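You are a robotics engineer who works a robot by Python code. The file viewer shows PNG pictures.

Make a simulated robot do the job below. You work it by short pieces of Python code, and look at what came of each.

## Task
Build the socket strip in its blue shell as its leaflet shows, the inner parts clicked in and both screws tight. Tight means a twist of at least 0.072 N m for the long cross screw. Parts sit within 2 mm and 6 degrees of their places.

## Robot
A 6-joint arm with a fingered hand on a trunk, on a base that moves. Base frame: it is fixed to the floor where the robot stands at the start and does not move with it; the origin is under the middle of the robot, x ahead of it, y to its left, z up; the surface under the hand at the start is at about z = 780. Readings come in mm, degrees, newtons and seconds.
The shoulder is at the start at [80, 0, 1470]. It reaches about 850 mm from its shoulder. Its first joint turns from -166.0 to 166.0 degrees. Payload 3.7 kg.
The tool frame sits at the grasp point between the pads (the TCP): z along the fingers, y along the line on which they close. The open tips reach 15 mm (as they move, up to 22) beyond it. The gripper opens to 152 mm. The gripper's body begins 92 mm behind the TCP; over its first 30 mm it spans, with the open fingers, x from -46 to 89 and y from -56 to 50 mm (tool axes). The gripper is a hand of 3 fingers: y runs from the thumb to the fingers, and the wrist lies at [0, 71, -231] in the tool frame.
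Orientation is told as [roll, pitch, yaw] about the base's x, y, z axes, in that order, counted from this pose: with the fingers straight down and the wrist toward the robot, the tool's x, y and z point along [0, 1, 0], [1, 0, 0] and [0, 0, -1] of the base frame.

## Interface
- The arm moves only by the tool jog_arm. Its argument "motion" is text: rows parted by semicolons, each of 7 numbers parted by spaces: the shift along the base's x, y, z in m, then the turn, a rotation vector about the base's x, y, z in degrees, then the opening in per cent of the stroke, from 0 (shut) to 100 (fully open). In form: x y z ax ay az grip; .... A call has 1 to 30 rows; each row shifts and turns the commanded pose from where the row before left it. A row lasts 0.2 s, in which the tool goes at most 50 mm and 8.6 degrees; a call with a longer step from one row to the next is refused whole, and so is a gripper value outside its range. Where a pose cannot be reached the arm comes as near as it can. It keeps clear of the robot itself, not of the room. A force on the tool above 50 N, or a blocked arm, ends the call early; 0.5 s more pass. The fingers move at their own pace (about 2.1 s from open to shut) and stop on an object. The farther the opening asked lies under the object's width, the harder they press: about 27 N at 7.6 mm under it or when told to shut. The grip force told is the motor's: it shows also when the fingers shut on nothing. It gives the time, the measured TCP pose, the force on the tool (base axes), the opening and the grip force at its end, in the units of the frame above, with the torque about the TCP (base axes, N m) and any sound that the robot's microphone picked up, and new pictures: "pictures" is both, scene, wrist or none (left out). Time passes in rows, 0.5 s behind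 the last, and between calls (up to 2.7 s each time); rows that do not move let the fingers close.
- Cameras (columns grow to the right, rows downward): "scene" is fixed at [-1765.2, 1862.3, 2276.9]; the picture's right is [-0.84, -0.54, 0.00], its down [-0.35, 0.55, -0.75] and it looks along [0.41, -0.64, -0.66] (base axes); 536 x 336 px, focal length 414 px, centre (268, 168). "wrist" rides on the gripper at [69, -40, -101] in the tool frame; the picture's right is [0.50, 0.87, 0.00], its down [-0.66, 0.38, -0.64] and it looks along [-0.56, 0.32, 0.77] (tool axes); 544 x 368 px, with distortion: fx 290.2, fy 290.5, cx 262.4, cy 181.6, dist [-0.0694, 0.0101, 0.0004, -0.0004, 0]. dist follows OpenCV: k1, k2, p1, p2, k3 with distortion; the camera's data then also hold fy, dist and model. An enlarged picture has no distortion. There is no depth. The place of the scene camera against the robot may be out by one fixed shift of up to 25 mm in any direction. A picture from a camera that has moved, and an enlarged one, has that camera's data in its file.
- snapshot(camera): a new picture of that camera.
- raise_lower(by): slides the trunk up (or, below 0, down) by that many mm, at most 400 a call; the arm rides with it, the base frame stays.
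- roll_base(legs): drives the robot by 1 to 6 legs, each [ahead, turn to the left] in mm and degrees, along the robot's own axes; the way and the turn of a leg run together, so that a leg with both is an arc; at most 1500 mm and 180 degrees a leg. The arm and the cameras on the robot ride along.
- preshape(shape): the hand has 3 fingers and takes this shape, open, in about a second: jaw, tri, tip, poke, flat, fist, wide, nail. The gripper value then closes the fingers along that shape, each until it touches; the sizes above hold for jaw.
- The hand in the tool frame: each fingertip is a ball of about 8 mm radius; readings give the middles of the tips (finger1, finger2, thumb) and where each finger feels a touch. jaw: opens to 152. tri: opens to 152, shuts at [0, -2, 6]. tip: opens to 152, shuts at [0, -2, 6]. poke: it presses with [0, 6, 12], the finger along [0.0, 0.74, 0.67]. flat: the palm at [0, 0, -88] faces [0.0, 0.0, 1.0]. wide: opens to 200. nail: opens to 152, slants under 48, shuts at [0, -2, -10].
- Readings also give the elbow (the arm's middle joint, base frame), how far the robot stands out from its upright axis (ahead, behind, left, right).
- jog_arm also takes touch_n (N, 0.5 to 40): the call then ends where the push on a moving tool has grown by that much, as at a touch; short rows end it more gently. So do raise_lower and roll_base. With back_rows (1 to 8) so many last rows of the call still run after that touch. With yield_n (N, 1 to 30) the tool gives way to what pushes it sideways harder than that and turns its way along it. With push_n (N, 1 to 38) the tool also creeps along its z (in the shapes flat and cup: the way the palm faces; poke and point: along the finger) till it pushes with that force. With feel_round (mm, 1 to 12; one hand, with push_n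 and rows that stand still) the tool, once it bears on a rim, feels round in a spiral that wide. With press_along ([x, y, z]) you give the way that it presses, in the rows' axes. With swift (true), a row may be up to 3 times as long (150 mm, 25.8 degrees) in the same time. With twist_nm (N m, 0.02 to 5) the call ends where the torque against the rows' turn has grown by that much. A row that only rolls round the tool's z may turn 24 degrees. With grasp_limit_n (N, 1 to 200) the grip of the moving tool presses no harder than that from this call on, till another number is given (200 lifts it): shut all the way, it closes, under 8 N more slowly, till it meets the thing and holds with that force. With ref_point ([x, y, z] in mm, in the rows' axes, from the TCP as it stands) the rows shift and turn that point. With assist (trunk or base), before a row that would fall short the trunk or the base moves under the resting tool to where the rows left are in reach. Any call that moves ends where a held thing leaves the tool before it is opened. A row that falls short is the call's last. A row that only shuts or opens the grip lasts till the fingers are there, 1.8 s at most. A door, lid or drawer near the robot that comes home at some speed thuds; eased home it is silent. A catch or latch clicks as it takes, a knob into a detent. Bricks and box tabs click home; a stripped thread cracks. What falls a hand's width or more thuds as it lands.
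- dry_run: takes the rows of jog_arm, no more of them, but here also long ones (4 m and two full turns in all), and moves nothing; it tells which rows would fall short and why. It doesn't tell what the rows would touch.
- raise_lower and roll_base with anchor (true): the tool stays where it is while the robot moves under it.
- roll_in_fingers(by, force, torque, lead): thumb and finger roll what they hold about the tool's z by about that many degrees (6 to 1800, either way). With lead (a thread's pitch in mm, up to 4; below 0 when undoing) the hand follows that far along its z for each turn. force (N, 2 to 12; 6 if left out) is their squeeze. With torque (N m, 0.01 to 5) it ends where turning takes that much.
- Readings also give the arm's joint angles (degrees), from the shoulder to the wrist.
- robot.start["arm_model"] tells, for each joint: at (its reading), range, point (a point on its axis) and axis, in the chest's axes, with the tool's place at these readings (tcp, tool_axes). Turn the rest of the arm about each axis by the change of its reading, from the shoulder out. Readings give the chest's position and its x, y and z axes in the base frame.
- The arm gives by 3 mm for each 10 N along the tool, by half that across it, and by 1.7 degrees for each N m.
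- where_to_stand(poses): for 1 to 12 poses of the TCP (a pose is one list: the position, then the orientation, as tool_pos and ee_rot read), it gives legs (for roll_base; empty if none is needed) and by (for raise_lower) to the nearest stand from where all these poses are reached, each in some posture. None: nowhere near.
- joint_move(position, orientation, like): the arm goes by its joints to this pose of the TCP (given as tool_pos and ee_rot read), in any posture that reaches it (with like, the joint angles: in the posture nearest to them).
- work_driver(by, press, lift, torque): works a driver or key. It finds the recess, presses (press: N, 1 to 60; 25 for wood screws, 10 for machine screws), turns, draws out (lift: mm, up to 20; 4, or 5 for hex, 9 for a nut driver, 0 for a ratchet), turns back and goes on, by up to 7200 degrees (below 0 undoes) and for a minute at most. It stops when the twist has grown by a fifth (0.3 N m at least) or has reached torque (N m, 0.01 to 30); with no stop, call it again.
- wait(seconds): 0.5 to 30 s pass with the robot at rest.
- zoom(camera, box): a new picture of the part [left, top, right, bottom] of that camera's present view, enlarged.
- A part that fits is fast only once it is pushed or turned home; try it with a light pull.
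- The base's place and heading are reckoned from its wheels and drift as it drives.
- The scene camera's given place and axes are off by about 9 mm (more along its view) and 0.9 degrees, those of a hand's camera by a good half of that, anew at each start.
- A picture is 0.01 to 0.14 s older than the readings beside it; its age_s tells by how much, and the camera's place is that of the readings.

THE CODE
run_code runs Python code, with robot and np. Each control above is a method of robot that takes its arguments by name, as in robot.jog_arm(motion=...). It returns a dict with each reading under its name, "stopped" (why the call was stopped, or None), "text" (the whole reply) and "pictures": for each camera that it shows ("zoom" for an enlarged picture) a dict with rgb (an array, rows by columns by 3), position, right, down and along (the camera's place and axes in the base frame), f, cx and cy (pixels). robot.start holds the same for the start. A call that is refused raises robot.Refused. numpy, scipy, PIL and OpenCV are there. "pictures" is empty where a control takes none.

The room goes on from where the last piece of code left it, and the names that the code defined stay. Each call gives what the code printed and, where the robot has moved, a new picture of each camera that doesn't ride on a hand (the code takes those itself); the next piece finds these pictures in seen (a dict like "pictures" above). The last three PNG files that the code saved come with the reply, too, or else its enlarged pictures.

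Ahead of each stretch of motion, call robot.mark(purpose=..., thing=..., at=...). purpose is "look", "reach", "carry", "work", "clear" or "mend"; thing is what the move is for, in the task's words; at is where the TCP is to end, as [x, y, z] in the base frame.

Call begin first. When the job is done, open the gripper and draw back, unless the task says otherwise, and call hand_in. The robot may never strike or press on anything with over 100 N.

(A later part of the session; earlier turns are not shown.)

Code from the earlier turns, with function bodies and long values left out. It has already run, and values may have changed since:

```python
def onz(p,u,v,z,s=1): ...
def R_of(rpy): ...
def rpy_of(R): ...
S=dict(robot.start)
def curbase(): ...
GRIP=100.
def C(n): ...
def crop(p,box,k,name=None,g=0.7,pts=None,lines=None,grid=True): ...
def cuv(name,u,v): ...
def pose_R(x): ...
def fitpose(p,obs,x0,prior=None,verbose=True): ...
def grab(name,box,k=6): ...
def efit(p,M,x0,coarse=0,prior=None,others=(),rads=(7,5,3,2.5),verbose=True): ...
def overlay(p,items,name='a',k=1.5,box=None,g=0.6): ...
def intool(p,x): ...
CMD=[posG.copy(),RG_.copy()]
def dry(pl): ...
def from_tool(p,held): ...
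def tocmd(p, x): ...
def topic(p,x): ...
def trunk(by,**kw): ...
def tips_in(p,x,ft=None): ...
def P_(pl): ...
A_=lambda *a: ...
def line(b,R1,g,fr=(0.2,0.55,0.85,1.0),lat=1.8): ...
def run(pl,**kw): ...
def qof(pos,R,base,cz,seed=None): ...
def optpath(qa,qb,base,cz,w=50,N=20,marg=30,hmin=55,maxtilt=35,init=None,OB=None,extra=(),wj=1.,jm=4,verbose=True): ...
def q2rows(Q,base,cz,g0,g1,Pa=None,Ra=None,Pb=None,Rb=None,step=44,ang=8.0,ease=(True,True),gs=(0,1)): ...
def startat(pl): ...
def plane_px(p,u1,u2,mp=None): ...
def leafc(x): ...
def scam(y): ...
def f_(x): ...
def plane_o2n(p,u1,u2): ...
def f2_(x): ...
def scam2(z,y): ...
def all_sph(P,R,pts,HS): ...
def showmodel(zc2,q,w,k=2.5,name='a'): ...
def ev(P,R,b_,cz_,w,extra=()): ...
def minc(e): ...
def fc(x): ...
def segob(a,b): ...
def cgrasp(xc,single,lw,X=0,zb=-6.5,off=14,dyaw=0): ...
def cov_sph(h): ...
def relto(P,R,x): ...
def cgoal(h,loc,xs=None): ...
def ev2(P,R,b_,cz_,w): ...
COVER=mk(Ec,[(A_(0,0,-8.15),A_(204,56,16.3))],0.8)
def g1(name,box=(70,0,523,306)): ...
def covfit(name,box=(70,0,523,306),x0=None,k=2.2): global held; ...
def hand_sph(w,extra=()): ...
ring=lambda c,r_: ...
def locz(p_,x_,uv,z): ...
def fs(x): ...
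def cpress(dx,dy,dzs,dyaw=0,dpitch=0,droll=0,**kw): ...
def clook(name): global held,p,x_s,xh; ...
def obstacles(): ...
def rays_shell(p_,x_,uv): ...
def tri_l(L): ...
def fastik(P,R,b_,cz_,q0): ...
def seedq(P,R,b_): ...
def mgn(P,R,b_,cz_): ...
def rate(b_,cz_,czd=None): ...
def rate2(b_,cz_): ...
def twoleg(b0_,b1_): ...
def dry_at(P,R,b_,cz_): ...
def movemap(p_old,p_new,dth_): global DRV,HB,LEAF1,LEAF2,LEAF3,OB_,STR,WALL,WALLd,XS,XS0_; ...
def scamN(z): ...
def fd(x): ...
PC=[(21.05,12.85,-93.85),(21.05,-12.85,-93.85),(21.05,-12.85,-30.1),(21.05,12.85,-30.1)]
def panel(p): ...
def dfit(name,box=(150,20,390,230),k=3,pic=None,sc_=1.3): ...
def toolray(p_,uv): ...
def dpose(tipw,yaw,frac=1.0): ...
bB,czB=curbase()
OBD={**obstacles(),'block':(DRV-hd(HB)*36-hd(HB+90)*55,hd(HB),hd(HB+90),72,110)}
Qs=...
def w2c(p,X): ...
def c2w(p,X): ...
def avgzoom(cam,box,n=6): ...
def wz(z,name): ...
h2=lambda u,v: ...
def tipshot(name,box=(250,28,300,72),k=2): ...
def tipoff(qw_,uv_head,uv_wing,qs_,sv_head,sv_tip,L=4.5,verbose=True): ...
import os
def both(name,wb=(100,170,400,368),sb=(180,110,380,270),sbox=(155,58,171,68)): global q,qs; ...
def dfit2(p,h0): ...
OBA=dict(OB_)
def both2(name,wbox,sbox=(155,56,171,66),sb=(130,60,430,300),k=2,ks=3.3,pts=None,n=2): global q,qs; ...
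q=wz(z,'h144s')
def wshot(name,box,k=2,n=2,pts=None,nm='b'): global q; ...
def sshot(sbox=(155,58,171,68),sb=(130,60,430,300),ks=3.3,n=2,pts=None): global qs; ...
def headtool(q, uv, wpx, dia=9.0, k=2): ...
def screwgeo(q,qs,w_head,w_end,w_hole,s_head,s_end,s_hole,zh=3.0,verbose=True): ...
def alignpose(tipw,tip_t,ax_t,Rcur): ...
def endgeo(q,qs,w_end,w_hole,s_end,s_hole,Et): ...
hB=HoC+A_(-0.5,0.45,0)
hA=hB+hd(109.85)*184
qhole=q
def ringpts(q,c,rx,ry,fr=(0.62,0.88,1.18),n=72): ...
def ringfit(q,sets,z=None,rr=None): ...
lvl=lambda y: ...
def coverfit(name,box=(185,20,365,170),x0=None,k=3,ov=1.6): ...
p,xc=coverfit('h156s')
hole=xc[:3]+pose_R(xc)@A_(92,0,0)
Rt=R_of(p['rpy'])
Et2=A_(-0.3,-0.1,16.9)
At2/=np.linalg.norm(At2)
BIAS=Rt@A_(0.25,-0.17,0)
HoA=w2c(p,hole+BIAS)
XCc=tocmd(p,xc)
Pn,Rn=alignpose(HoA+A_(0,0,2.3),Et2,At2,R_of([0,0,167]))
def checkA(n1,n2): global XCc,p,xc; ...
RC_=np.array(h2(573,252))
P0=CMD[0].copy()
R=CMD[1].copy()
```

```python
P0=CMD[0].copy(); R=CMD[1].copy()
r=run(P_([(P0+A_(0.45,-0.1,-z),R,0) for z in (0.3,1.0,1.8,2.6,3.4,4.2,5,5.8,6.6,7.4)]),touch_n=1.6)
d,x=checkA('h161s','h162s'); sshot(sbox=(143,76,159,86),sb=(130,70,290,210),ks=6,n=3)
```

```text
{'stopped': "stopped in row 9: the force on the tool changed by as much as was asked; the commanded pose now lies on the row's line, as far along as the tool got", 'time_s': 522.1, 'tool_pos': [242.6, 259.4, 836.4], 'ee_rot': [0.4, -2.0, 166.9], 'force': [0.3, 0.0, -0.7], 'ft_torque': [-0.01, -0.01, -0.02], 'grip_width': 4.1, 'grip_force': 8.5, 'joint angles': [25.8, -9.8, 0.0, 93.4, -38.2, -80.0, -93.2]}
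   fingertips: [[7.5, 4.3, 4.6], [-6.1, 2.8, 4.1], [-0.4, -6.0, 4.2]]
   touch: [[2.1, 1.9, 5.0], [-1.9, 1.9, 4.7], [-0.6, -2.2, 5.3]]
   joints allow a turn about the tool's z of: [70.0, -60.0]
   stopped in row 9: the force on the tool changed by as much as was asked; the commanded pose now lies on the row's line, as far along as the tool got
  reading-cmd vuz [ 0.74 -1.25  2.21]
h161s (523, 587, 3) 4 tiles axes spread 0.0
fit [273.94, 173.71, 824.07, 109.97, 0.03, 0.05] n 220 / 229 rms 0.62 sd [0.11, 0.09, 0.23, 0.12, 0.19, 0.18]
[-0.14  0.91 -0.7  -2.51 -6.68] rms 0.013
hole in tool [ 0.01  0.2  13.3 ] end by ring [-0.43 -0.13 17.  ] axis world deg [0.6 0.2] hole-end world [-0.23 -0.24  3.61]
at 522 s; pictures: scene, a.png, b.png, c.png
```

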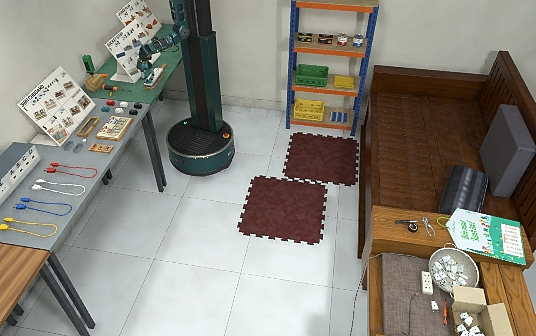

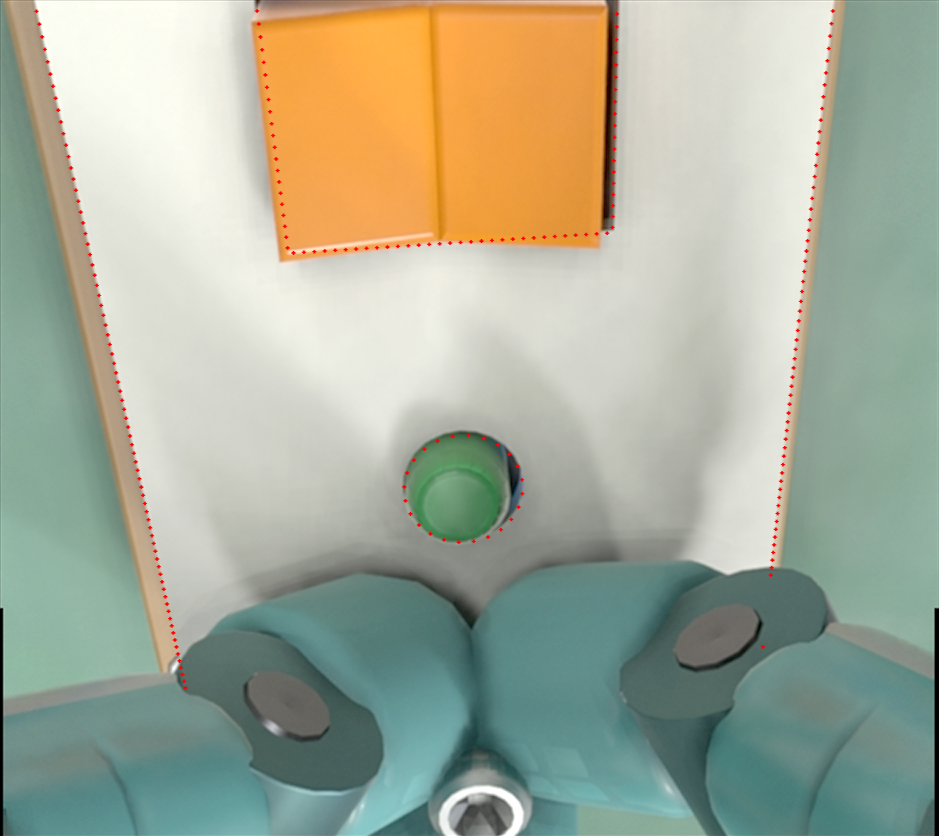

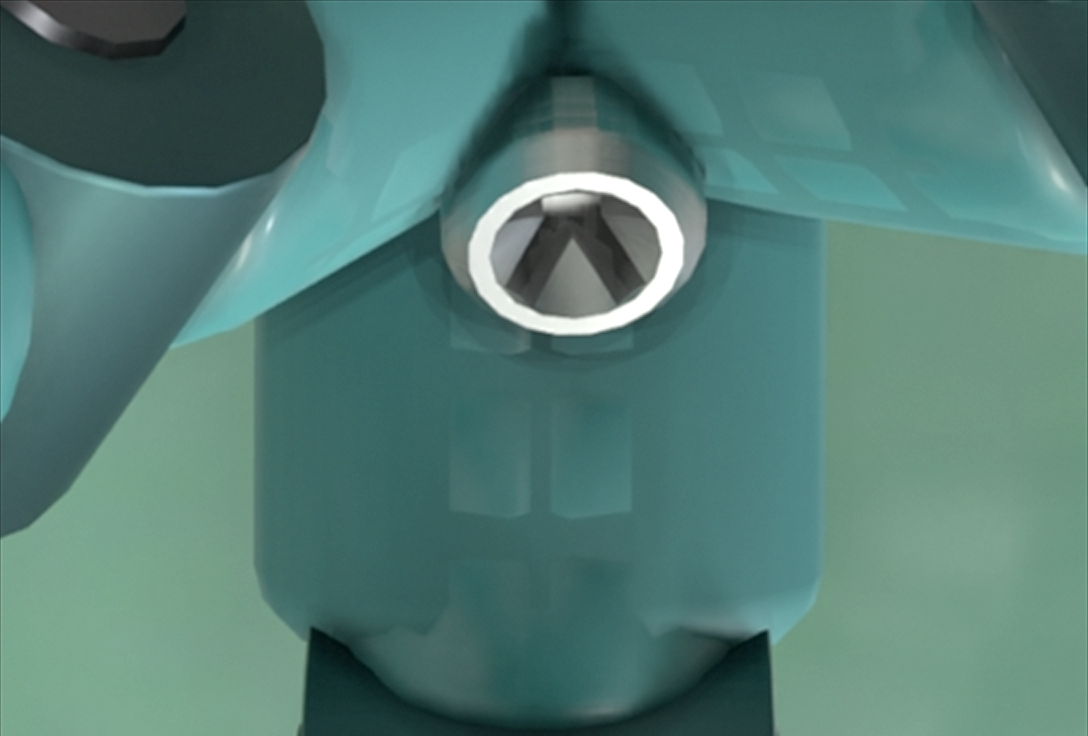

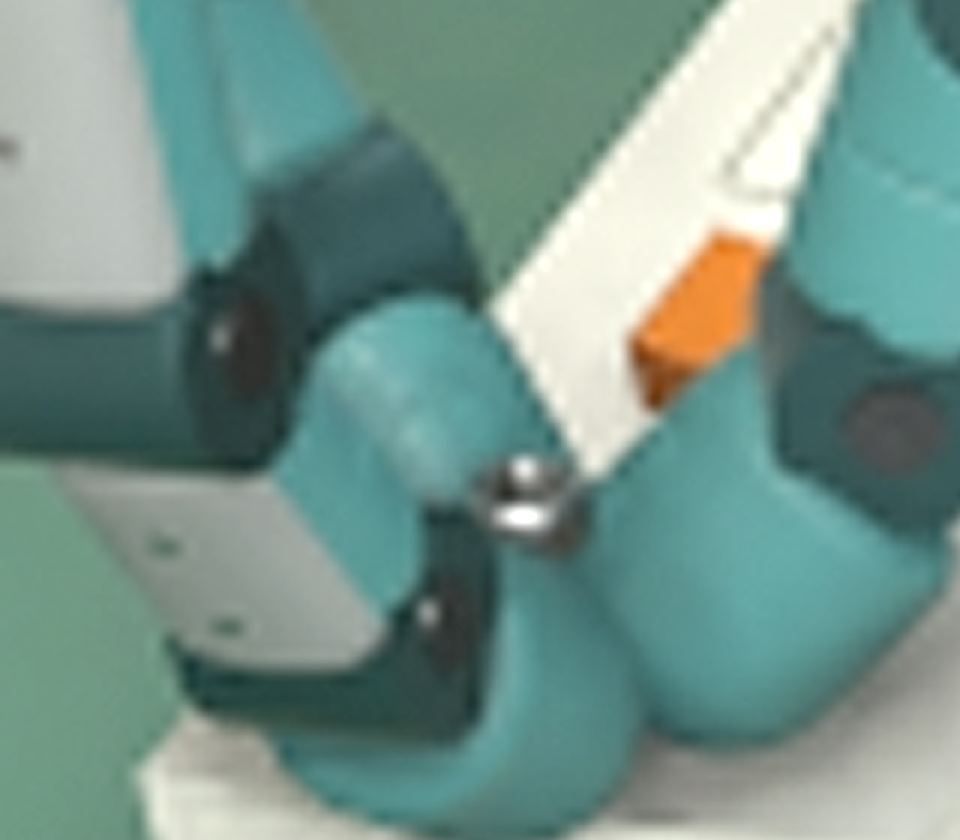

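```python
P0=CMD[0].copy(); R=CMD[1].copy()
robot.mark(purpose='clear',thing='second screw',at=(P0+A_(0,0,30)).round(1).tolist())
r=run(P_([(P0+A_(0,0,.3),R,8/1.52),(P0+A_(0,0,1),R,14/1.52),(P0+A_(0,0,2.5),R,20/1.52)]))
wshot('h163s',(215,135,315,215),n=1); sshot(sbox=(143,76,159,86),sb=(130,100,290,240),ks=6,n=2);
```

```text
{'stopped': None, 'time_s': 523.8, 'tool_pos': [243.1, 259.2, 838.5], 'ee_rot': [0.8, -2.4, 166.8], 'force': [0.5, 0.1, -0.8], 'ft_torque': [0.02, -0.03, 0.01], 'grip_width': 21.1, 'grip_force': 0.0, 'joint angles': [26.1, -9.7, 0.0, 93.9, -37.8, -80.6, -94.0]}
   fingertips: [[15.9, 9.2, 5.8], [-15.1, 9.2, 5.5], [-0.2, -18.5, 5.6]]
   joints allow a turn about the tool's z of: [60.0, -60.0]
  reading-cmd vuz [-0.01 -0.44 -0.83]
at 524 s; pictures: scene, b.png, c.png
```

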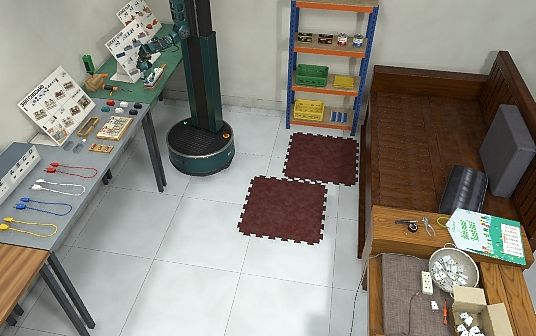

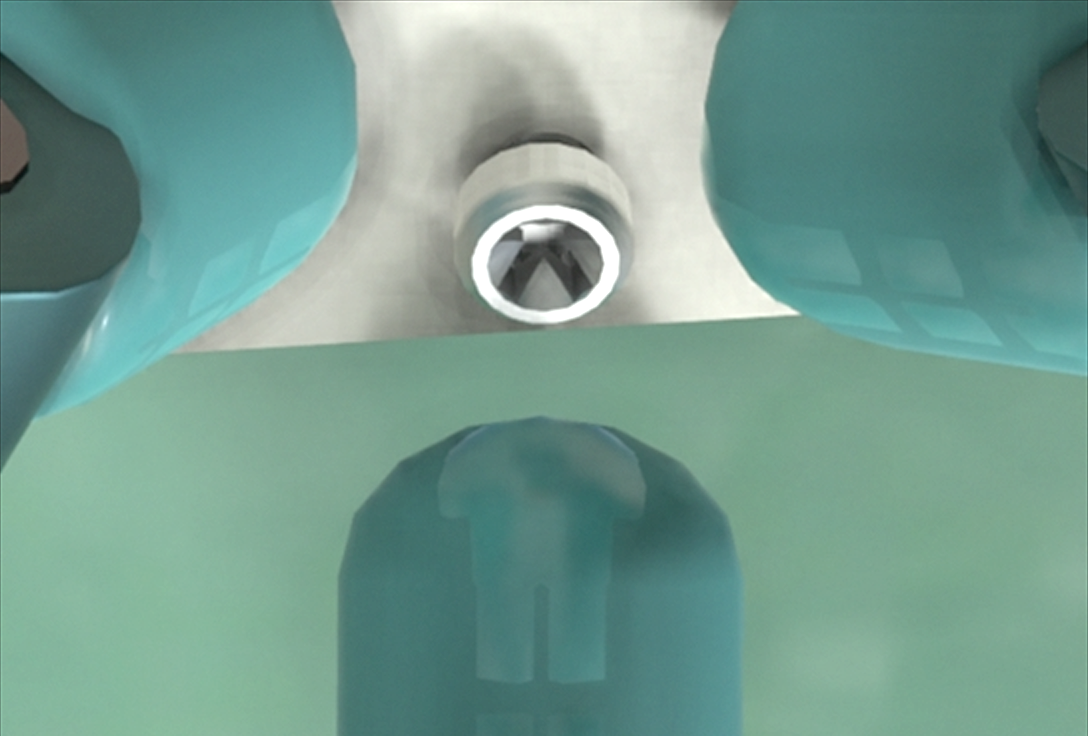

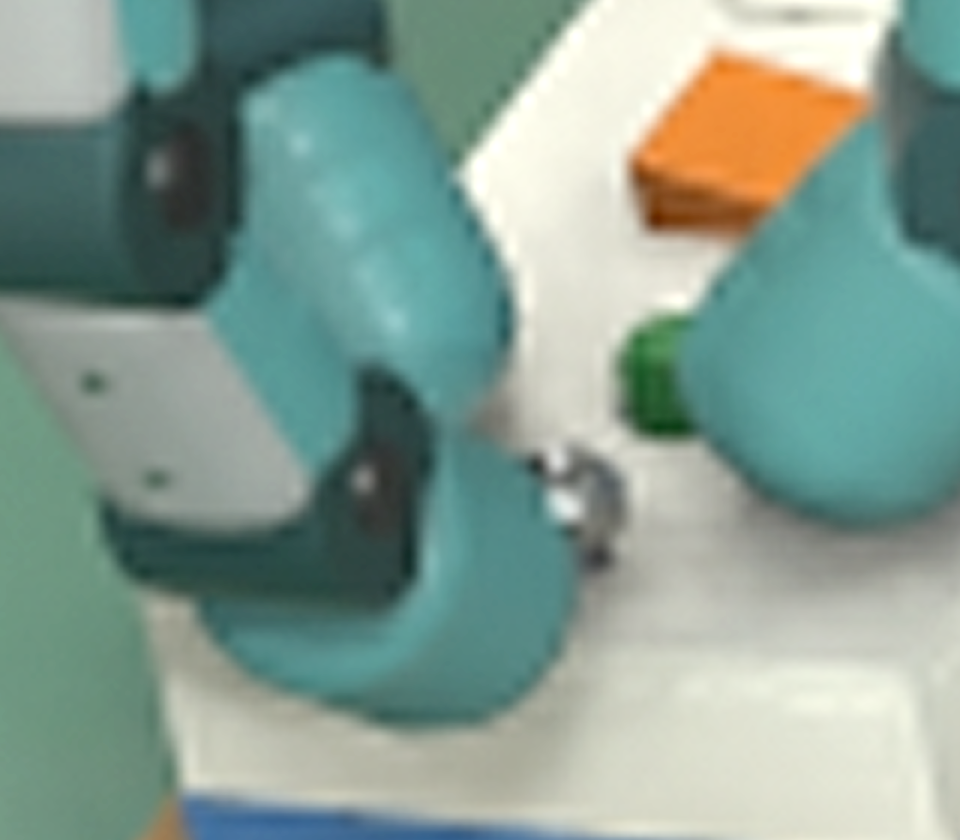

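```python
O,I=ringpts(q,cuv('b',546,264),37,29.5); xr=ringfit(q,[O,I],rr=(3.625,2.875)); Rt=R_of(q['rpy']); HA0=w2c(q,q['tp']+Rt@A_(xr[0],xr[1],xr[4])); print('head',HA0,'cover z',XCc[2])
p,xc=coverfit('h164s',box=(170,20,360,200)); print('head above cover',(q['tp']+Rt@A_(xr[0],xr[1],xr[4])-xc[:3])@pose_R(xc)); XCc=tocmd(p,xc)
qd=C('h142s'); crop(qd,[0,0,737,737],1.2,'tmp'); os.remove('tmp.png')
for z in (1006,1008): print(w2c if 0 else '',onz(qd,*cuv('tmp',432,142),z).round(1),np.linalg.norm(onz(qd,*cuv('tmp',300,142),z)-onz(qd,*cuv('tmp',568,142),z)).round(1))
Pd=A_(560.1,442.9,1041); Rd=R_of([0,0,172]); print(ev(Pd,Rd,bB,czB,84))
Pa=CMD[0]+A_(0,0,20); Ra=CMD[1].copy()
qa=qof(Pa,Ra,bB,czB,seed=[26,-10,97,-38,-82,-94]); qb=qof(Pd,Rd,bB,czB,seed=Qs[0])
Q2=optpath(qa,qb,bB,czB,w=70,N=16,marg=30,hmin=75,maxtilt=25,OB=OBA)
```

```text
[-0.49  0.01 -0.4  -2.29  8.71] rms 0.017
head [242.73 260.12 830.62] cover z 823.6613708816535
h164s (553, 587, 3) 4 tiles axes spread 0.0
fit [274.62, 173.79, 824.76, 110.01, 0.06, 0.23] n 231 / 261 rms 0.82 sd [0.14, 0.1, 0.23, 0.15, 0.19, 0.15]
head above cover [92.26 -0.4   6.95]
 [ 564.3  430.5 1006. ] 40.3
 [ 564.5  430.  1008. ] 39.8
([49, 52, 40, -33, -69, -122], 0.0, {'wall': (25, 'thm')})
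cost 1007
  [323, 148, 859] [0, -2, 167] [26, -11, 100, -38, -84, -96] {'table': (60, 'th')}
  [352, 158, 887] [2, -1, 167] [28, -6, 101, -38, -89, -103] {}
  [399, 175, 914] [3, 0, 167] [31, 2, 97, -39, -91, -108] {}
  [452, 192, 944] [3, 1, 167] [34, 11, 92, -40, -92, -113] {}
  [506, 206, 975] [3, 2, 167] [36, 21, 85, -40, -91, -117] {}
  [558, 216, 1008] [3, 2, 168] [39, 30, 76, -39, -90, -120] {}
  [607, 219, 1034] [3, 2, 169] [42, 38, 66, -38, -86, -122] {'drv1': (29, 'th'), 'drv2': (29, 'th')}
  [651, 212, 1044] [2, 2, 171] [45, 46, 54, -36, -79, -122] {'drv1': (32, 'th'), 'drv2': (33, 'f2')}
  [686, 197, 1041] [0, 0, 172] [49, 52, 40, -33, -69, -122] {'wall': (28, 'thm'), 'drv1': (22, 'f1'), 'drv2': (24, 'f2')}
at 524 s; pictures: a.png
```

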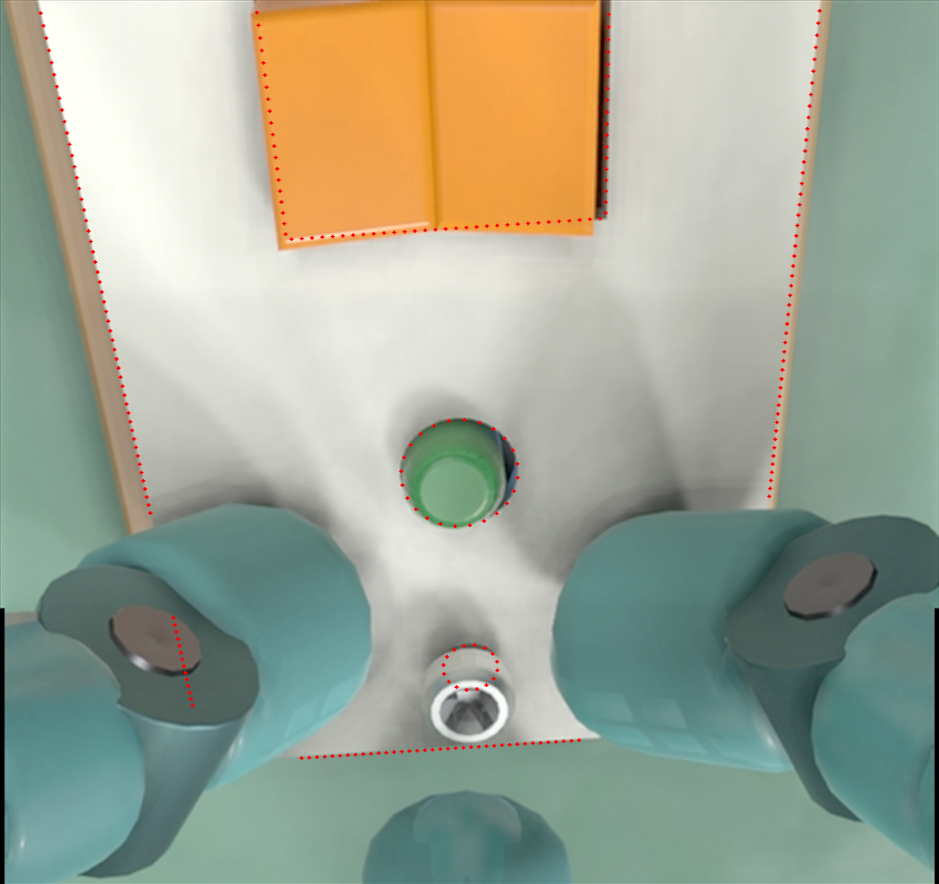

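```python
Pd=A_(560.4,441.6,1047); qb=qof(Pd,Rd,bB,czB,seed=Qs[0])
Q2=optpath(qa,qb,bB,czB,w=80,N=16,marg=34,hmin=75,maxtilt=25,OB=OBA,verbose=False)
pl=q2rows(Q2,bB,czB,GRIP,84/1.52,ease=(False,True),gs=(0.05,0.7)); pl=P_([(CMD[0]+A_(0,0,7),Ra,GRIP)]+pl); dry(pl)
print([p_[0].round().tolist() for p_ in pl])
robot.mark(purpose='reach',thing='electric screwdriver',at=[560.4,441.6,932.0])
r=run(pl,grasp_limit_n=200)
q=grab('h165s',[190,70,340,200],3)
crop(q,[0,0,q['rgb'].shape[1],q['rgb'].shape[0]],2,'b',g=0.8,pts=[c2w(q,A_(564,430.5,1007))]); sshot(sbox=(72,36,122,82),sb=(0,0,536,336),ks=2,n=1);
```

```text
every row is in reach
[[243.0, 260.0, 839.0], [243.0, 260.0, 846.0], [243.0, 260.0, 859.0], [264.0, 278.0, 889.0], [290.0, 300.0, 912.0], [317.0, 323.0, 934.0], [345.0, 345.0, 955.0], [372.0, 367.0, 976.0], [400.0, 388.0, 998.0], [430.0, 408.0, 1019.0], [462.0, 426.0, 1037.0], [500.0, 439.0, 1048.0], [540.0, 444.0, 1051.0], [560.0, 442.0, 1047.0]]
{'stopped': None, 'time_s': 527.5, 'tool_pos': [557.2, 442.1, 1044.8], 'ee_rot': [0.2, -0.1, 172.0], 'force': [0.5, 0.8, 0.2], 'ft_torque': [0.0, 0.01, 0.02], 'grip_width': 83.2, 'grip_force': 0.1, 'joint angles': [48.9, 52.9, 0.0, 39.9, -33.3, -69.9, -121.8]}
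   fingertips: [[42.5, 24.7, 6.4], [-44.0, 24.5, 5.2], [0.3, -49.7, 6.0]]
   joints allow a turn about the tool's z of: [10.0, -40.0]
  reading-cmd vuz [-2.77  1.68 -2.2 ]
h165s (396, 553, 3) 2 tiles axes spread 0.0
at 528 s; pictures: scene, b.png, c.png
```

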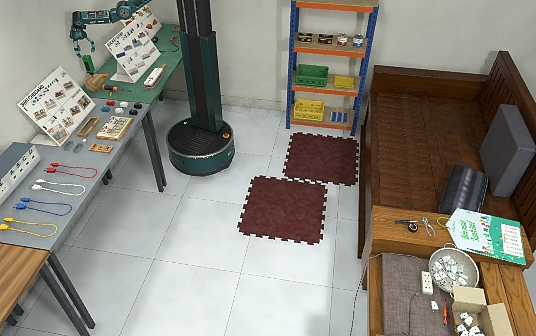

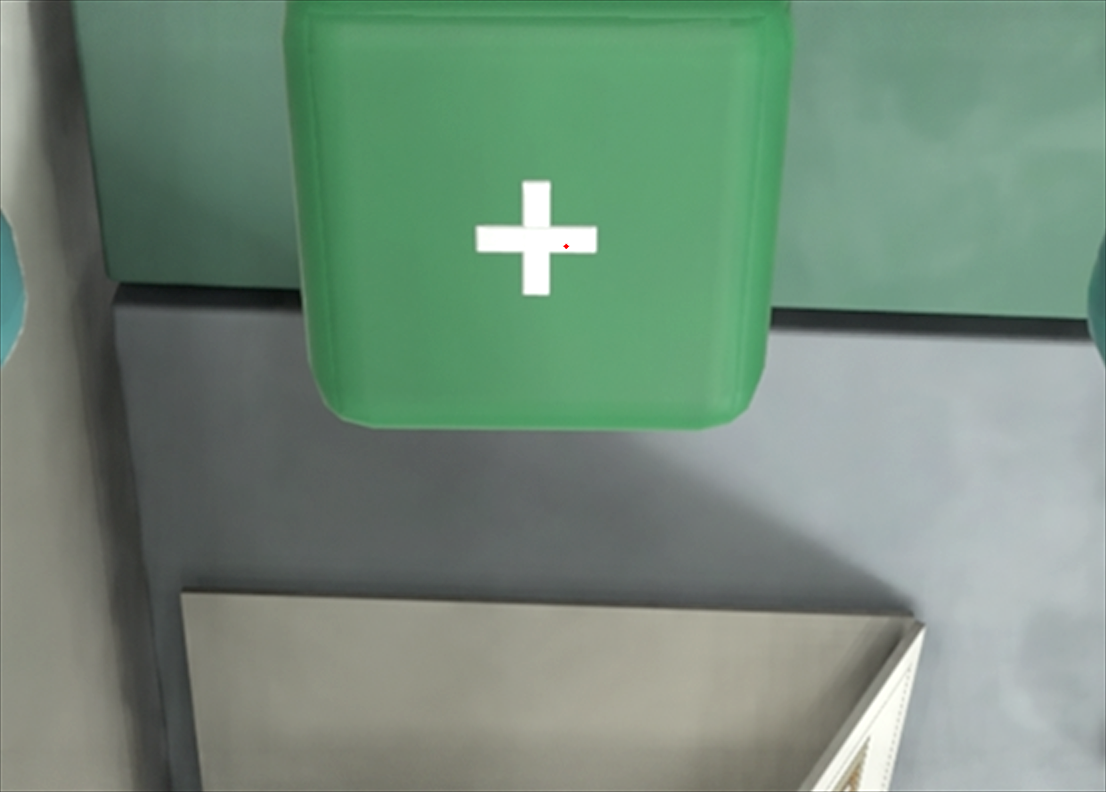

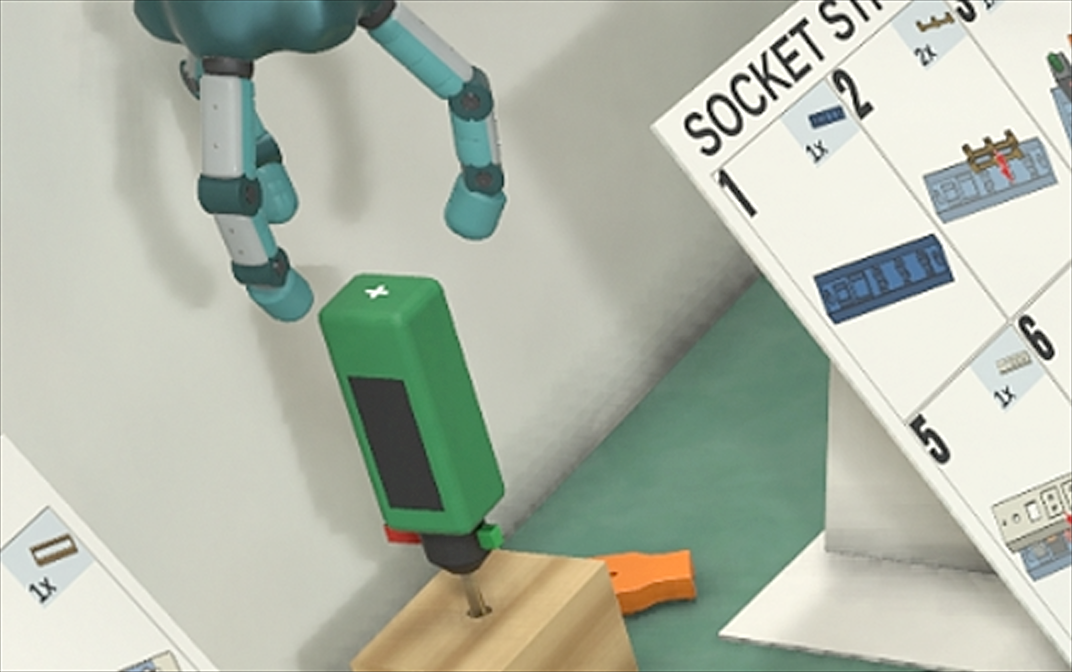

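```python
o,d=toolray(q,cuv('b',537,238)); tp_=o+d*(38.5-o[2])/d[2]; print(tp_.round(2))
want=A_(9.8*.866,-9.8*.5,0); dl=CMD[1]@(tp_-want)*A_(1,1,0); print(dl)
r=run(P_([(CMD[0]+dl*0.9,CMD[1].copy(),GRIP)]))
r=trunk(-112)
p=grab('h166s',[150,20,390,230],3)
x,h=dfit2(p,(A_(8.5,-4.9,-73.5),R_of([0,0,-120]).T)); print(tips_in(p,x,np.array(S['fingertips'])))
```

```text
[10.47 -7.95 38.5 ]
[ 2.74 -2.39 -0.  ]
{'stopped': None, 'time_s': 528.1, 'tool_pos': [561.5, 439.6, 1045.5], 'ee_rot': [0.2, -0.1, 172.0], 'force': [1.3, -0.6, -0.3], 'ft_torque': [0.01, -0.01, 0.02], 'grip_width': 83.2, 'grip_force': 0.0, 'joint angles': [49.3, 52.9, 0.0, 40.0, -33.2, -69.7, -122.2]}
   fingertips: [[42.5, 24.7, 6.4], [-44.0, 24.5, 5.2], [0.3, -49.7, 6.0]]
   joints allow a turn about the tool's z of: [10.0, -40.0]
  reading-cmd vuz [-1.21  0.66 -1.5 ]
{'stopped': None, 'time_s': 530.1, 'tool_pos': [561.4, 440.0, 932.5], 'ee_rot': [0.2, -0.1, 172.0], 'force': [-0.3, 0.4, 0.2], 'ft_torque': [0.02, 0.04, 0.0], 'grip_width': 83.2, 'grip_force': 0.0, 'joint angles': [49.3, 53.2, 0.0, 39.3, -33.2, -69.3, -122.0]}
   fingertips: [[42.5, 24.7, 6.4], [-44.0, 24.5, 5.2], [0.3, -49.7, 6.0]]
  chest dz -108.5 reading-cmd [-1.15  1.07 -2.5 ]
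h166s (647, 747, 3) 4 tiles axes spread 0.0
fit [570.71, 424.71, 1015.56, -68.41, 0.05, 3.1] n 151 / 254 rms 0.26 sd [0.18, 0.7, 0.73, 0.4, 0.16, 0.26]
top [ 13.85 -10.57 -80.91] axis [-5.23  2.64 99.83] X [ 0.87 -0.49  0.06] tip [  2.23  -4.71 140.71] world up [ 1.9  -5.06 99.85]
[[ 12.7 -45.  -86.6]
 [-62.5  -2.3 -89.9]
 [ 12.5  40.5 -86.4]]
at 530 s; pictures: scene, a.png
```

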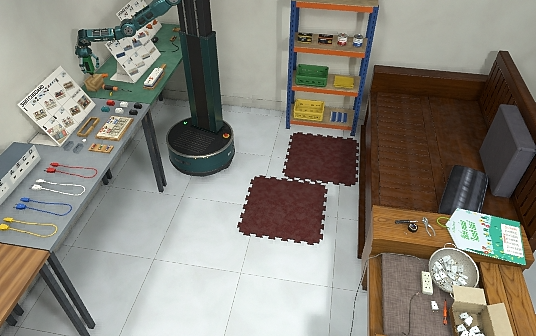

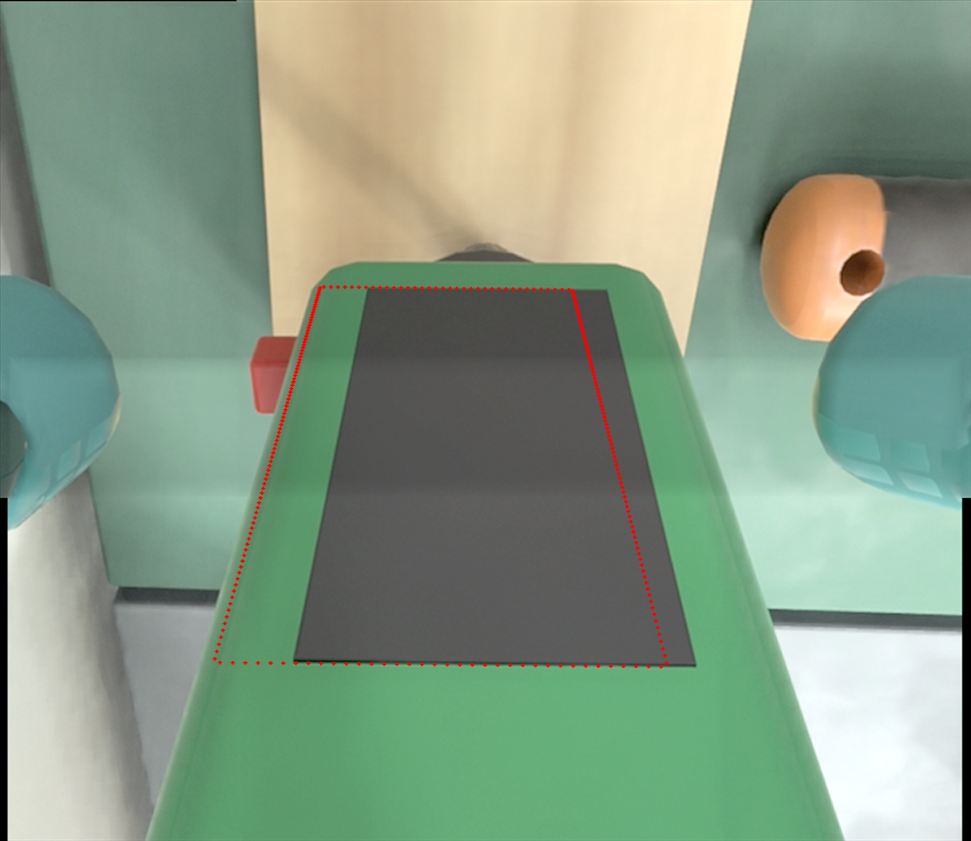

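```python
def dfit3(p,corners=None,h0=None):
    x0=from_tool(p,(A_(8.7,-5,-76),R_of([0,0,-120]).T))
    if corners is None:
        try: corners=panel(p)
        except AssertionError: corners=None
    x=fitpose(p,list(zip(PC,corners)),x0,verbose=False) if corners is not None else from_tool(p,h0)
    return dfit2(p,intool(p,x))
x,h=dfit3(p,[cuv('a',*c) for c in((367,289),(607,291),(696,666),(294,660))]); print(tips_in(p,x,np.array(S['fingertips'])))
```

```text
fit [565.53, 429.34, 1008.86, -67.81, -0.82, 0.77] n 254 / 254 rms 0.0 sd [0.14, 0.14, 0.17, 0.33, 0.08, 0.09]
top [  9.94  -4.81 -74.23] axis [-0.92  1.98 99.98] X [ 0.86 -0.5   0.02] tip [  7.89  -0.41 147.72] world up [ 1.84 -0.7  99.98]
[[ 14.8 -40.8 -80.9]
 [-59.9   2.7 -80.5]
 [ 15.6  44.7 -79.4]]
at 530 s; pictures: a.png
```

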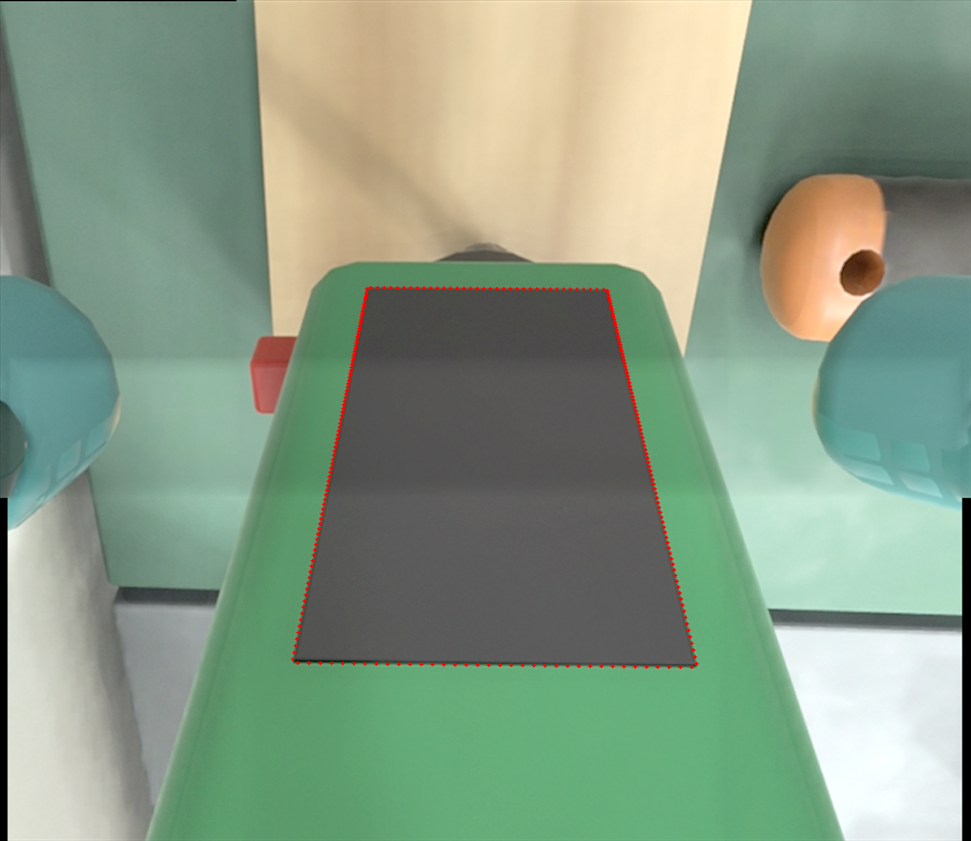

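```python
c0=CMD[0].copy(); Rg_=CMD[1].copy(); Pg=c0+pose_R(x)@A_(0,-1.6,0)*A_(1,1,0)
r=run(P_([((c0+Pg)/2,Rg_,76/1.52),(Pg,Rg_,66/1.52),(Pg,Rg_,60/1.52),(Pg,Rg_,0)]+[(Pg,Rg_,0)]*6),grasp_limit_n=200)
p=grab('h167s',[150,20,390,230],3); x,h=dfit3(p,h0=h); print(tips_in(p,x,np.array(S['fingertips'])))
```

```text
{'stopped': None, 'time_s': 533.6, 'tool_pos': [559.9, 440.4, 931.6], 'ee_rot': [0.4, -0.1, 172.0], 'force': [-0.8, 1.0, 0.0], 'ft_torque': [-0.03, -0.03, -0.01], 'grip_width': 42.4, 'grip_force': 26.9, 'joint angles': [49.2, 52.5, 0.0, 40.3, -33.2, -69.7, -122.1]}
   mean force: [-0.3, 0.53, 0.21]
   fingertips: [[25.8, 14.5, 4.2], [-13.2, 7.3, 4.3], [0.6, -29.6, 5.1]]
   touch: [[23.0, 11.0, 5.0], [-9.2, 4.9, 4.3], [2.5, -25.7, 5.7]]
   joints allow a turn about the tool's z of: [10.0, -40.0]
  reading-cmd vuz [-0.79  2.01 -3.4 ]
h167s (647, 747, 3) 4 tiles axes spread 0.0
fit [566.5, 426.77, 1009.98, -67.91, -0.83, 1.58] n 254 / 254 rms 0.03 sd [0.12, 0.14, 0.16, 0.31, 0.07, 0.09]
top [ 11.64  -8.54 -76.41] axis [-2.24  2.75 99.94] X [ 0.86 -0.5   0.03] tip [  6.66  -2.44 145.45] world up [ 2.38 -2.01 99.95]
[[  3.4 -26.  -80.9]
 [-26.7  -0.2 -81.7]
 [  3.7  24.8 -81.1]]
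at 534 s; pictures: scene, a.png
```

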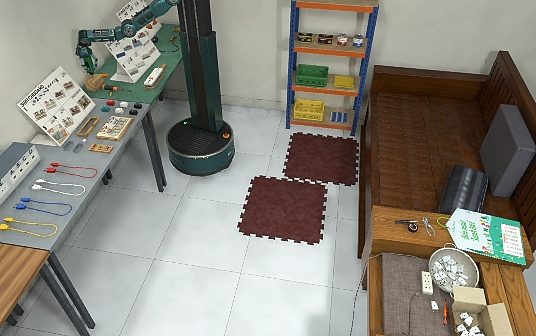

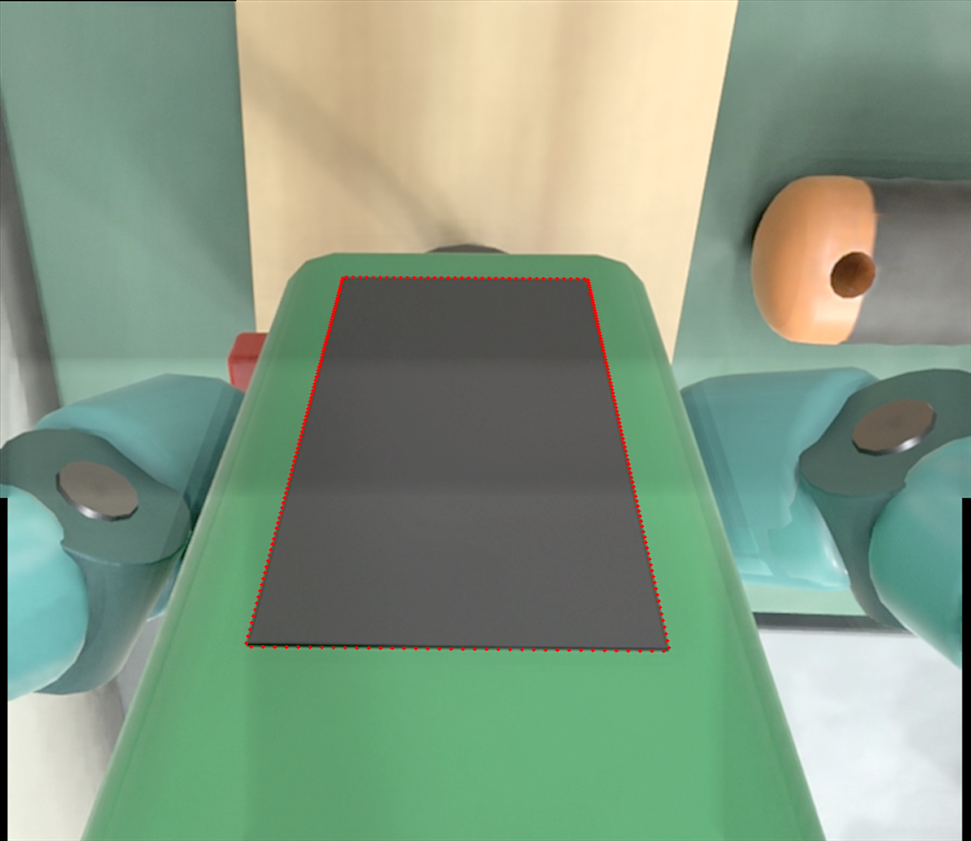

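```python
PICK2=(CMD[0].copy(),CMD[1].copy())
robot.mark(purpose='carry',thing='electric screwdriver',at=(hA+A_(0,0,160)).round(1).tolist())
r=trunk(112)
p=grab('h168s',[150,20,390,230],3); x,h=dfit3(p,h0=h)
wshot('h169s',(245,30,285,70),n=2); print(curbase())
```

```text
{'stopped': None, 'time_s': 535.5, 'tool_pos': [560.9, 439.5, 1043.8], 'ee_rot': [0.3, 0.0, 172.1], 'force': [-0.5, -0.7, -3.1], 'ft_torque': [0.01, 0.0, 0.0], 'grip_width': 42.4, 'grip_force': 27.0, 'joint angles': [49.3, 52.4, 0.0, 41.3, -32.9, -70.4, -122.7]}
   fingertips: [[25.8, 14.5, 4.2], [-13.2, 7.3, 4.3], [0.6, -29.6, 5.1]]
   touch: [[22.9, 11.3, 6.1], [-8.3, 4.9, 3.4], [4.1, -26.4, 4.5]]
  chest dz 106.5 reading-cmd [-0.2   0.79 -3.2 ]
h168s (647, 747, 3) 4 tiles axes spread 0.0
fit [568.64, 426.02, 1119.46, -67.82, -0.71, 2.5] n 254 / 254 rms 0.0 sd [0.12, 0.14, 0.16, 0.31, 0.08, 0.09]
top [ 12.92  -9.05 -76.21] axis [-3.66  3.28 99.88] X [ 0.86 -0.5   0.05] tip [  4.79  -1.77 145.52] world up [ 2.79 -3.57 99.9 ]
((np.float64(101.61955999999999), np.float64(-18.506240000000002), np.float64(93.97948185617773)), np.float64(1472.5))
at 535 s; pictures: scene, a.png, b.png
```

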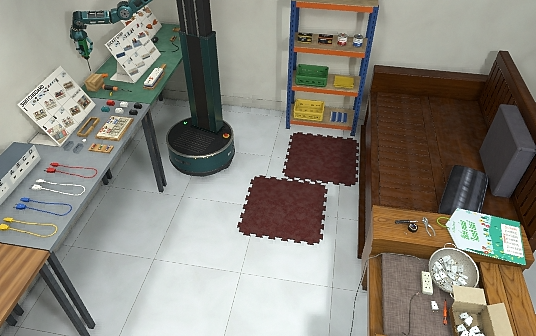

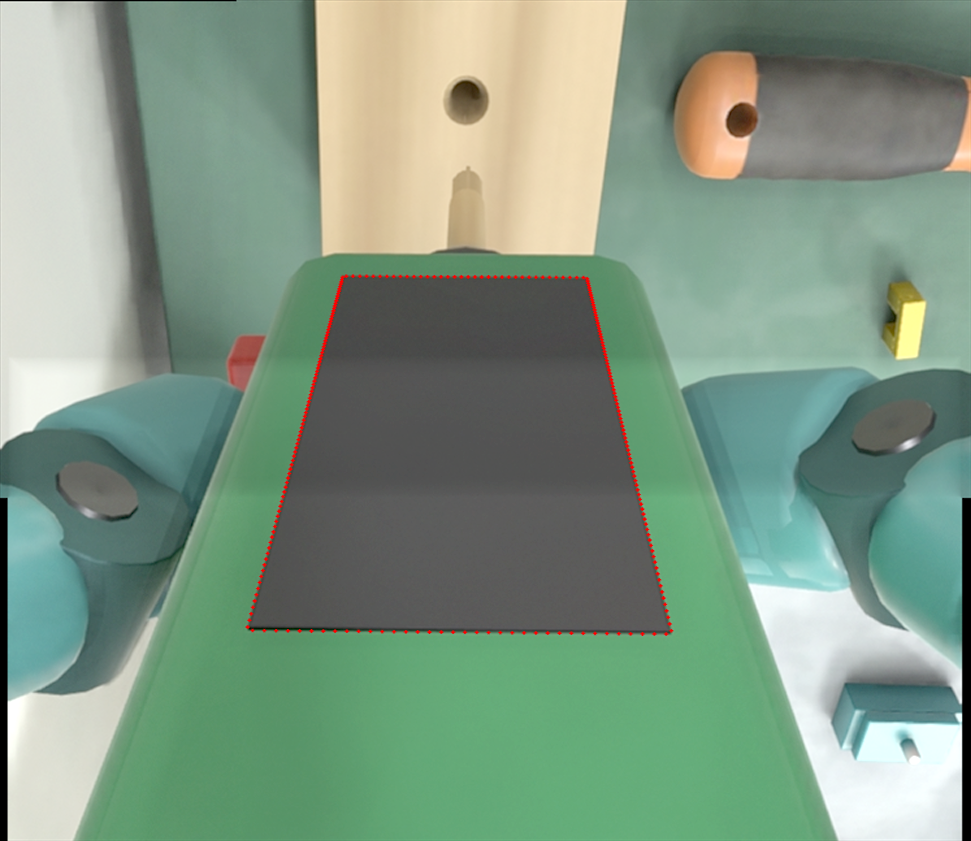

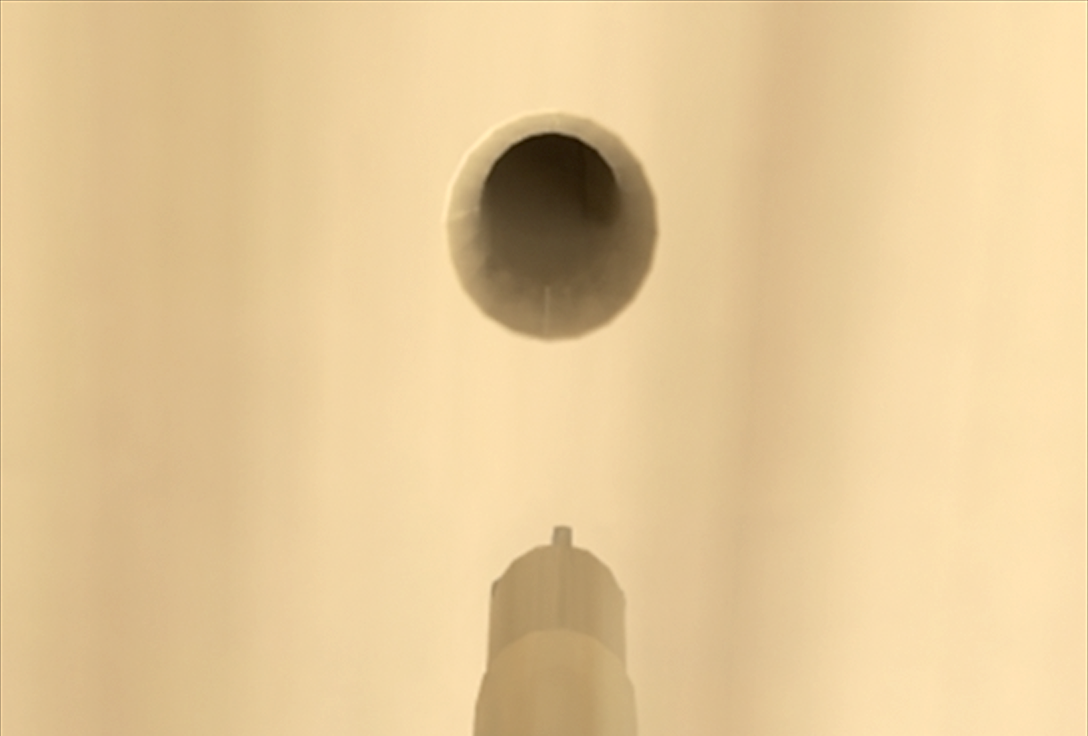

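```python
axd=(-h[1][:,2]).copy(); ztip=h[0][2]+(144.65+77.22)/0.9945*axd[2]; print(ztip)
o,d=toolray(q,cuv('b',557,598)); TIP=o+d*(ztip-6.3-o[2])/d[2]+6.3*axd; print(TIP)
HOLE2=w2c(q,onz(q,*cuv('b',551,227),(q['tp']+R_of(q['rpy'])@TIP)[2]-47)); print(HOLE2)
top=h[0]; EXD=[(n,top+axd*d_,r_) for n,d_,r_ in(('db25',25,28),('db55',55,28),('db85',85,28),('bar',118,28),('bit150',150,5),('bit170',170,5),('bit190',190,5),('bit205',205,5),('bit218',218,5))]
HB0=A_(303.6,87.0,831.0); print(HA0)
for nm,X in(('B',HB0),('A',HA0)):
    print(nm,[(y,int(mgn(*dpose(X+A_(0,0,6),y),bB,czB)[0])) for y in range(110,221,8)])
Pb,Rb=dpose(HB0+A_(0,0,20),136); print(ev(Pb,Rb,bB,czB,32,EXD))
qa=qof(CMD[0],CMD[1],bB,czB,seed=[49.3,52.4,41.3,-32.9,-70.4,-122.7]); qb=qof(Pb,Rb,bB,czB,seed=[62,-15,130,-38,-100,-115])
Q3=optpath(qa,qb,bB,czB,w=(32,16,30),N=20,marg=40,hmin=95,maxtilt=10,OB=OBD,extra=EXD)
pl=startat(q2rows(Q3,bB,czB,GRIP,GRIP,step=36,ang=6.5)); dry(pl); print([ (p_[0]+p_[1]@TIP).round().tolist() for p_ in pl])
```

```text
146.6131470880083
[  3.85  -1.18 146.61]
[563.08 432.48 853.38]
[242.73 260.12 830.62]
B [(110, 0), (118, 3), (126, 8), (134, 14), (142, 15), (150, 13), (158, 12), (166, 11), (174, 10), (182, 7), (190, -5), (198, 3), (206, 9), (214, 9)]
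A [(110, -23), (118, -19), (126, -15), (134, -11), (142, -7), (150, -2), (158, 1), (166, 6), (174, 11), (182, 16), (190, 19), (198, 17), (206, 15), (214, 10)]
([63, -17, 133, -42, -102, -120], 0.0, {})
cost 1205
  [686, 193, 1047] [0, 0, 172] [50, 52, 43, -33, -71, -123] {'wall': (34, 'thm')}
  [645, 191, 1040] [-1, 1, 169] [48, 41, 63, -34, -80, -124] {'block': (39, 'bit218')}
  [597, 184, 1036] [-3, 2, 167] [46, 31, 81, -34, -87, -124] {}
  [546, 173, 1035] [-5, 2, 164] [45, 22, 97, -35, -93, -123] {'leaf1': (40, 'bar')}
  [496, 155, 1035] [-7, 1, 162] [44, 13, 110, -36, -98, -122] {}
  [452, 127, 1034] [-7, 1, 159] [44, 5, 120, -37, -101, -121] {'leaf1': (40, 'bit218')}
  [415, 88, 1033] [-6, 2, 154] [46, -2, 128, -39, -102, -121] {}
  [382, 48, 1031] [-5, 3, 150] [50, -8, 134, -42, -103, -122] {}
  [352, 11, 1029] [-2, 4, 145] [54, -13, 137, -43, -103, -122] {}
  [329, -16, 1019] [0, 4, 140] [59, -16, 137, -44, -103, -122] {}
  [320, -26, 997] [2, 2, 136] [63, -17, 133, -42, -102, -120] {'table': (69, 'bit218')}
every row is in reach
[[562.0, 435.0, 900.0], [547.0, 428.0, 897.0], [518.0, 413.0, 892.0], [489.0, 399.0, 890.0], [460.0, 383.0, 889.0], [433.0, 364.0, 889.0], [408.0, 342.0, 889.0], [387.0, 315.0, 889.0], [372.0, 281.0, 888.0], [361.0, 245.0, 887.0], [352.0, 206.0, 886.0], [341.0, 167.0, 884.0], [329.0, 127.0, 881.0], [312.0, 93.0, 867.0], [304.0, 87.0, 851.0]]
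at 535 s; pictures: scene
```

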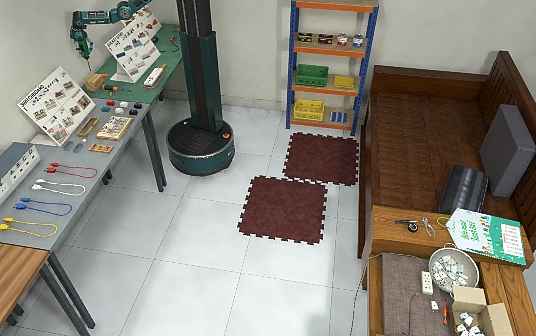

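```python
robot.mark(purpose='carry',thing='electric screwdriver to the first screw',at=(Pb-A_(0,0,20)).round(1).tolist())
r=run(pl)
p=grab('h170s',[150,20,390,230],3); x,h=dfit3(p,h0=h)
wshot('h171s',(240,28,290,68),n=2); sshot(sbox=(152,60,168,70),sb=(150,70,330,240),ks=5,n=3);
```

```text
{'stopped': None, 'time_s': 538.8, 'tool_pos': [305.0, 97.4, 993.9], 'ee_rot': [2.3, 1.5, 136.1], 'force': [0.0, 0.8, -3.4], 'ft_torque': [0.01, -0.02, -0.01], 'grip_width': 42.5, 'grip_force': 26.9, 'joint angles': [62.1, -16.5, 0.0, 133.1, -41.8, -102.4, -119.8]}
   fingertips: [[25.8, 14.5, 4.2], [-12.1, 6.1, 3.8], [0.6, -29.6, 5.1]]
   touch: [[23.3, 10.0, 5.3], [-7.9, 4.6, 3.9], [1.9, -26.1, 5.0]]
   joints allow a turn about the tool's z of: [20.0, -50.0]
  reading-cmd vuz [-0.78 -0.1  -3.35]
h170s (647, 747, 3) 4 tiles axes spread 0.0
fit [302.39, 86.51, 1072.64, -103.84, -0.37, -0.16] n 254 / 254 rms 0.07 sd [0.11, 0.13, 0.17, 0.31, 0.08, 0.09]
top [ 12.94  -9.41 -75.98] axis [-3.34  3.37 99.89] X [ 0.86 -0.5   0.05] tip [  5.52  -1.92 145.77] world up [  0.69   0.11 100.  ]
at 539 s; pictures: scene, a.png, b.png, c.png
```

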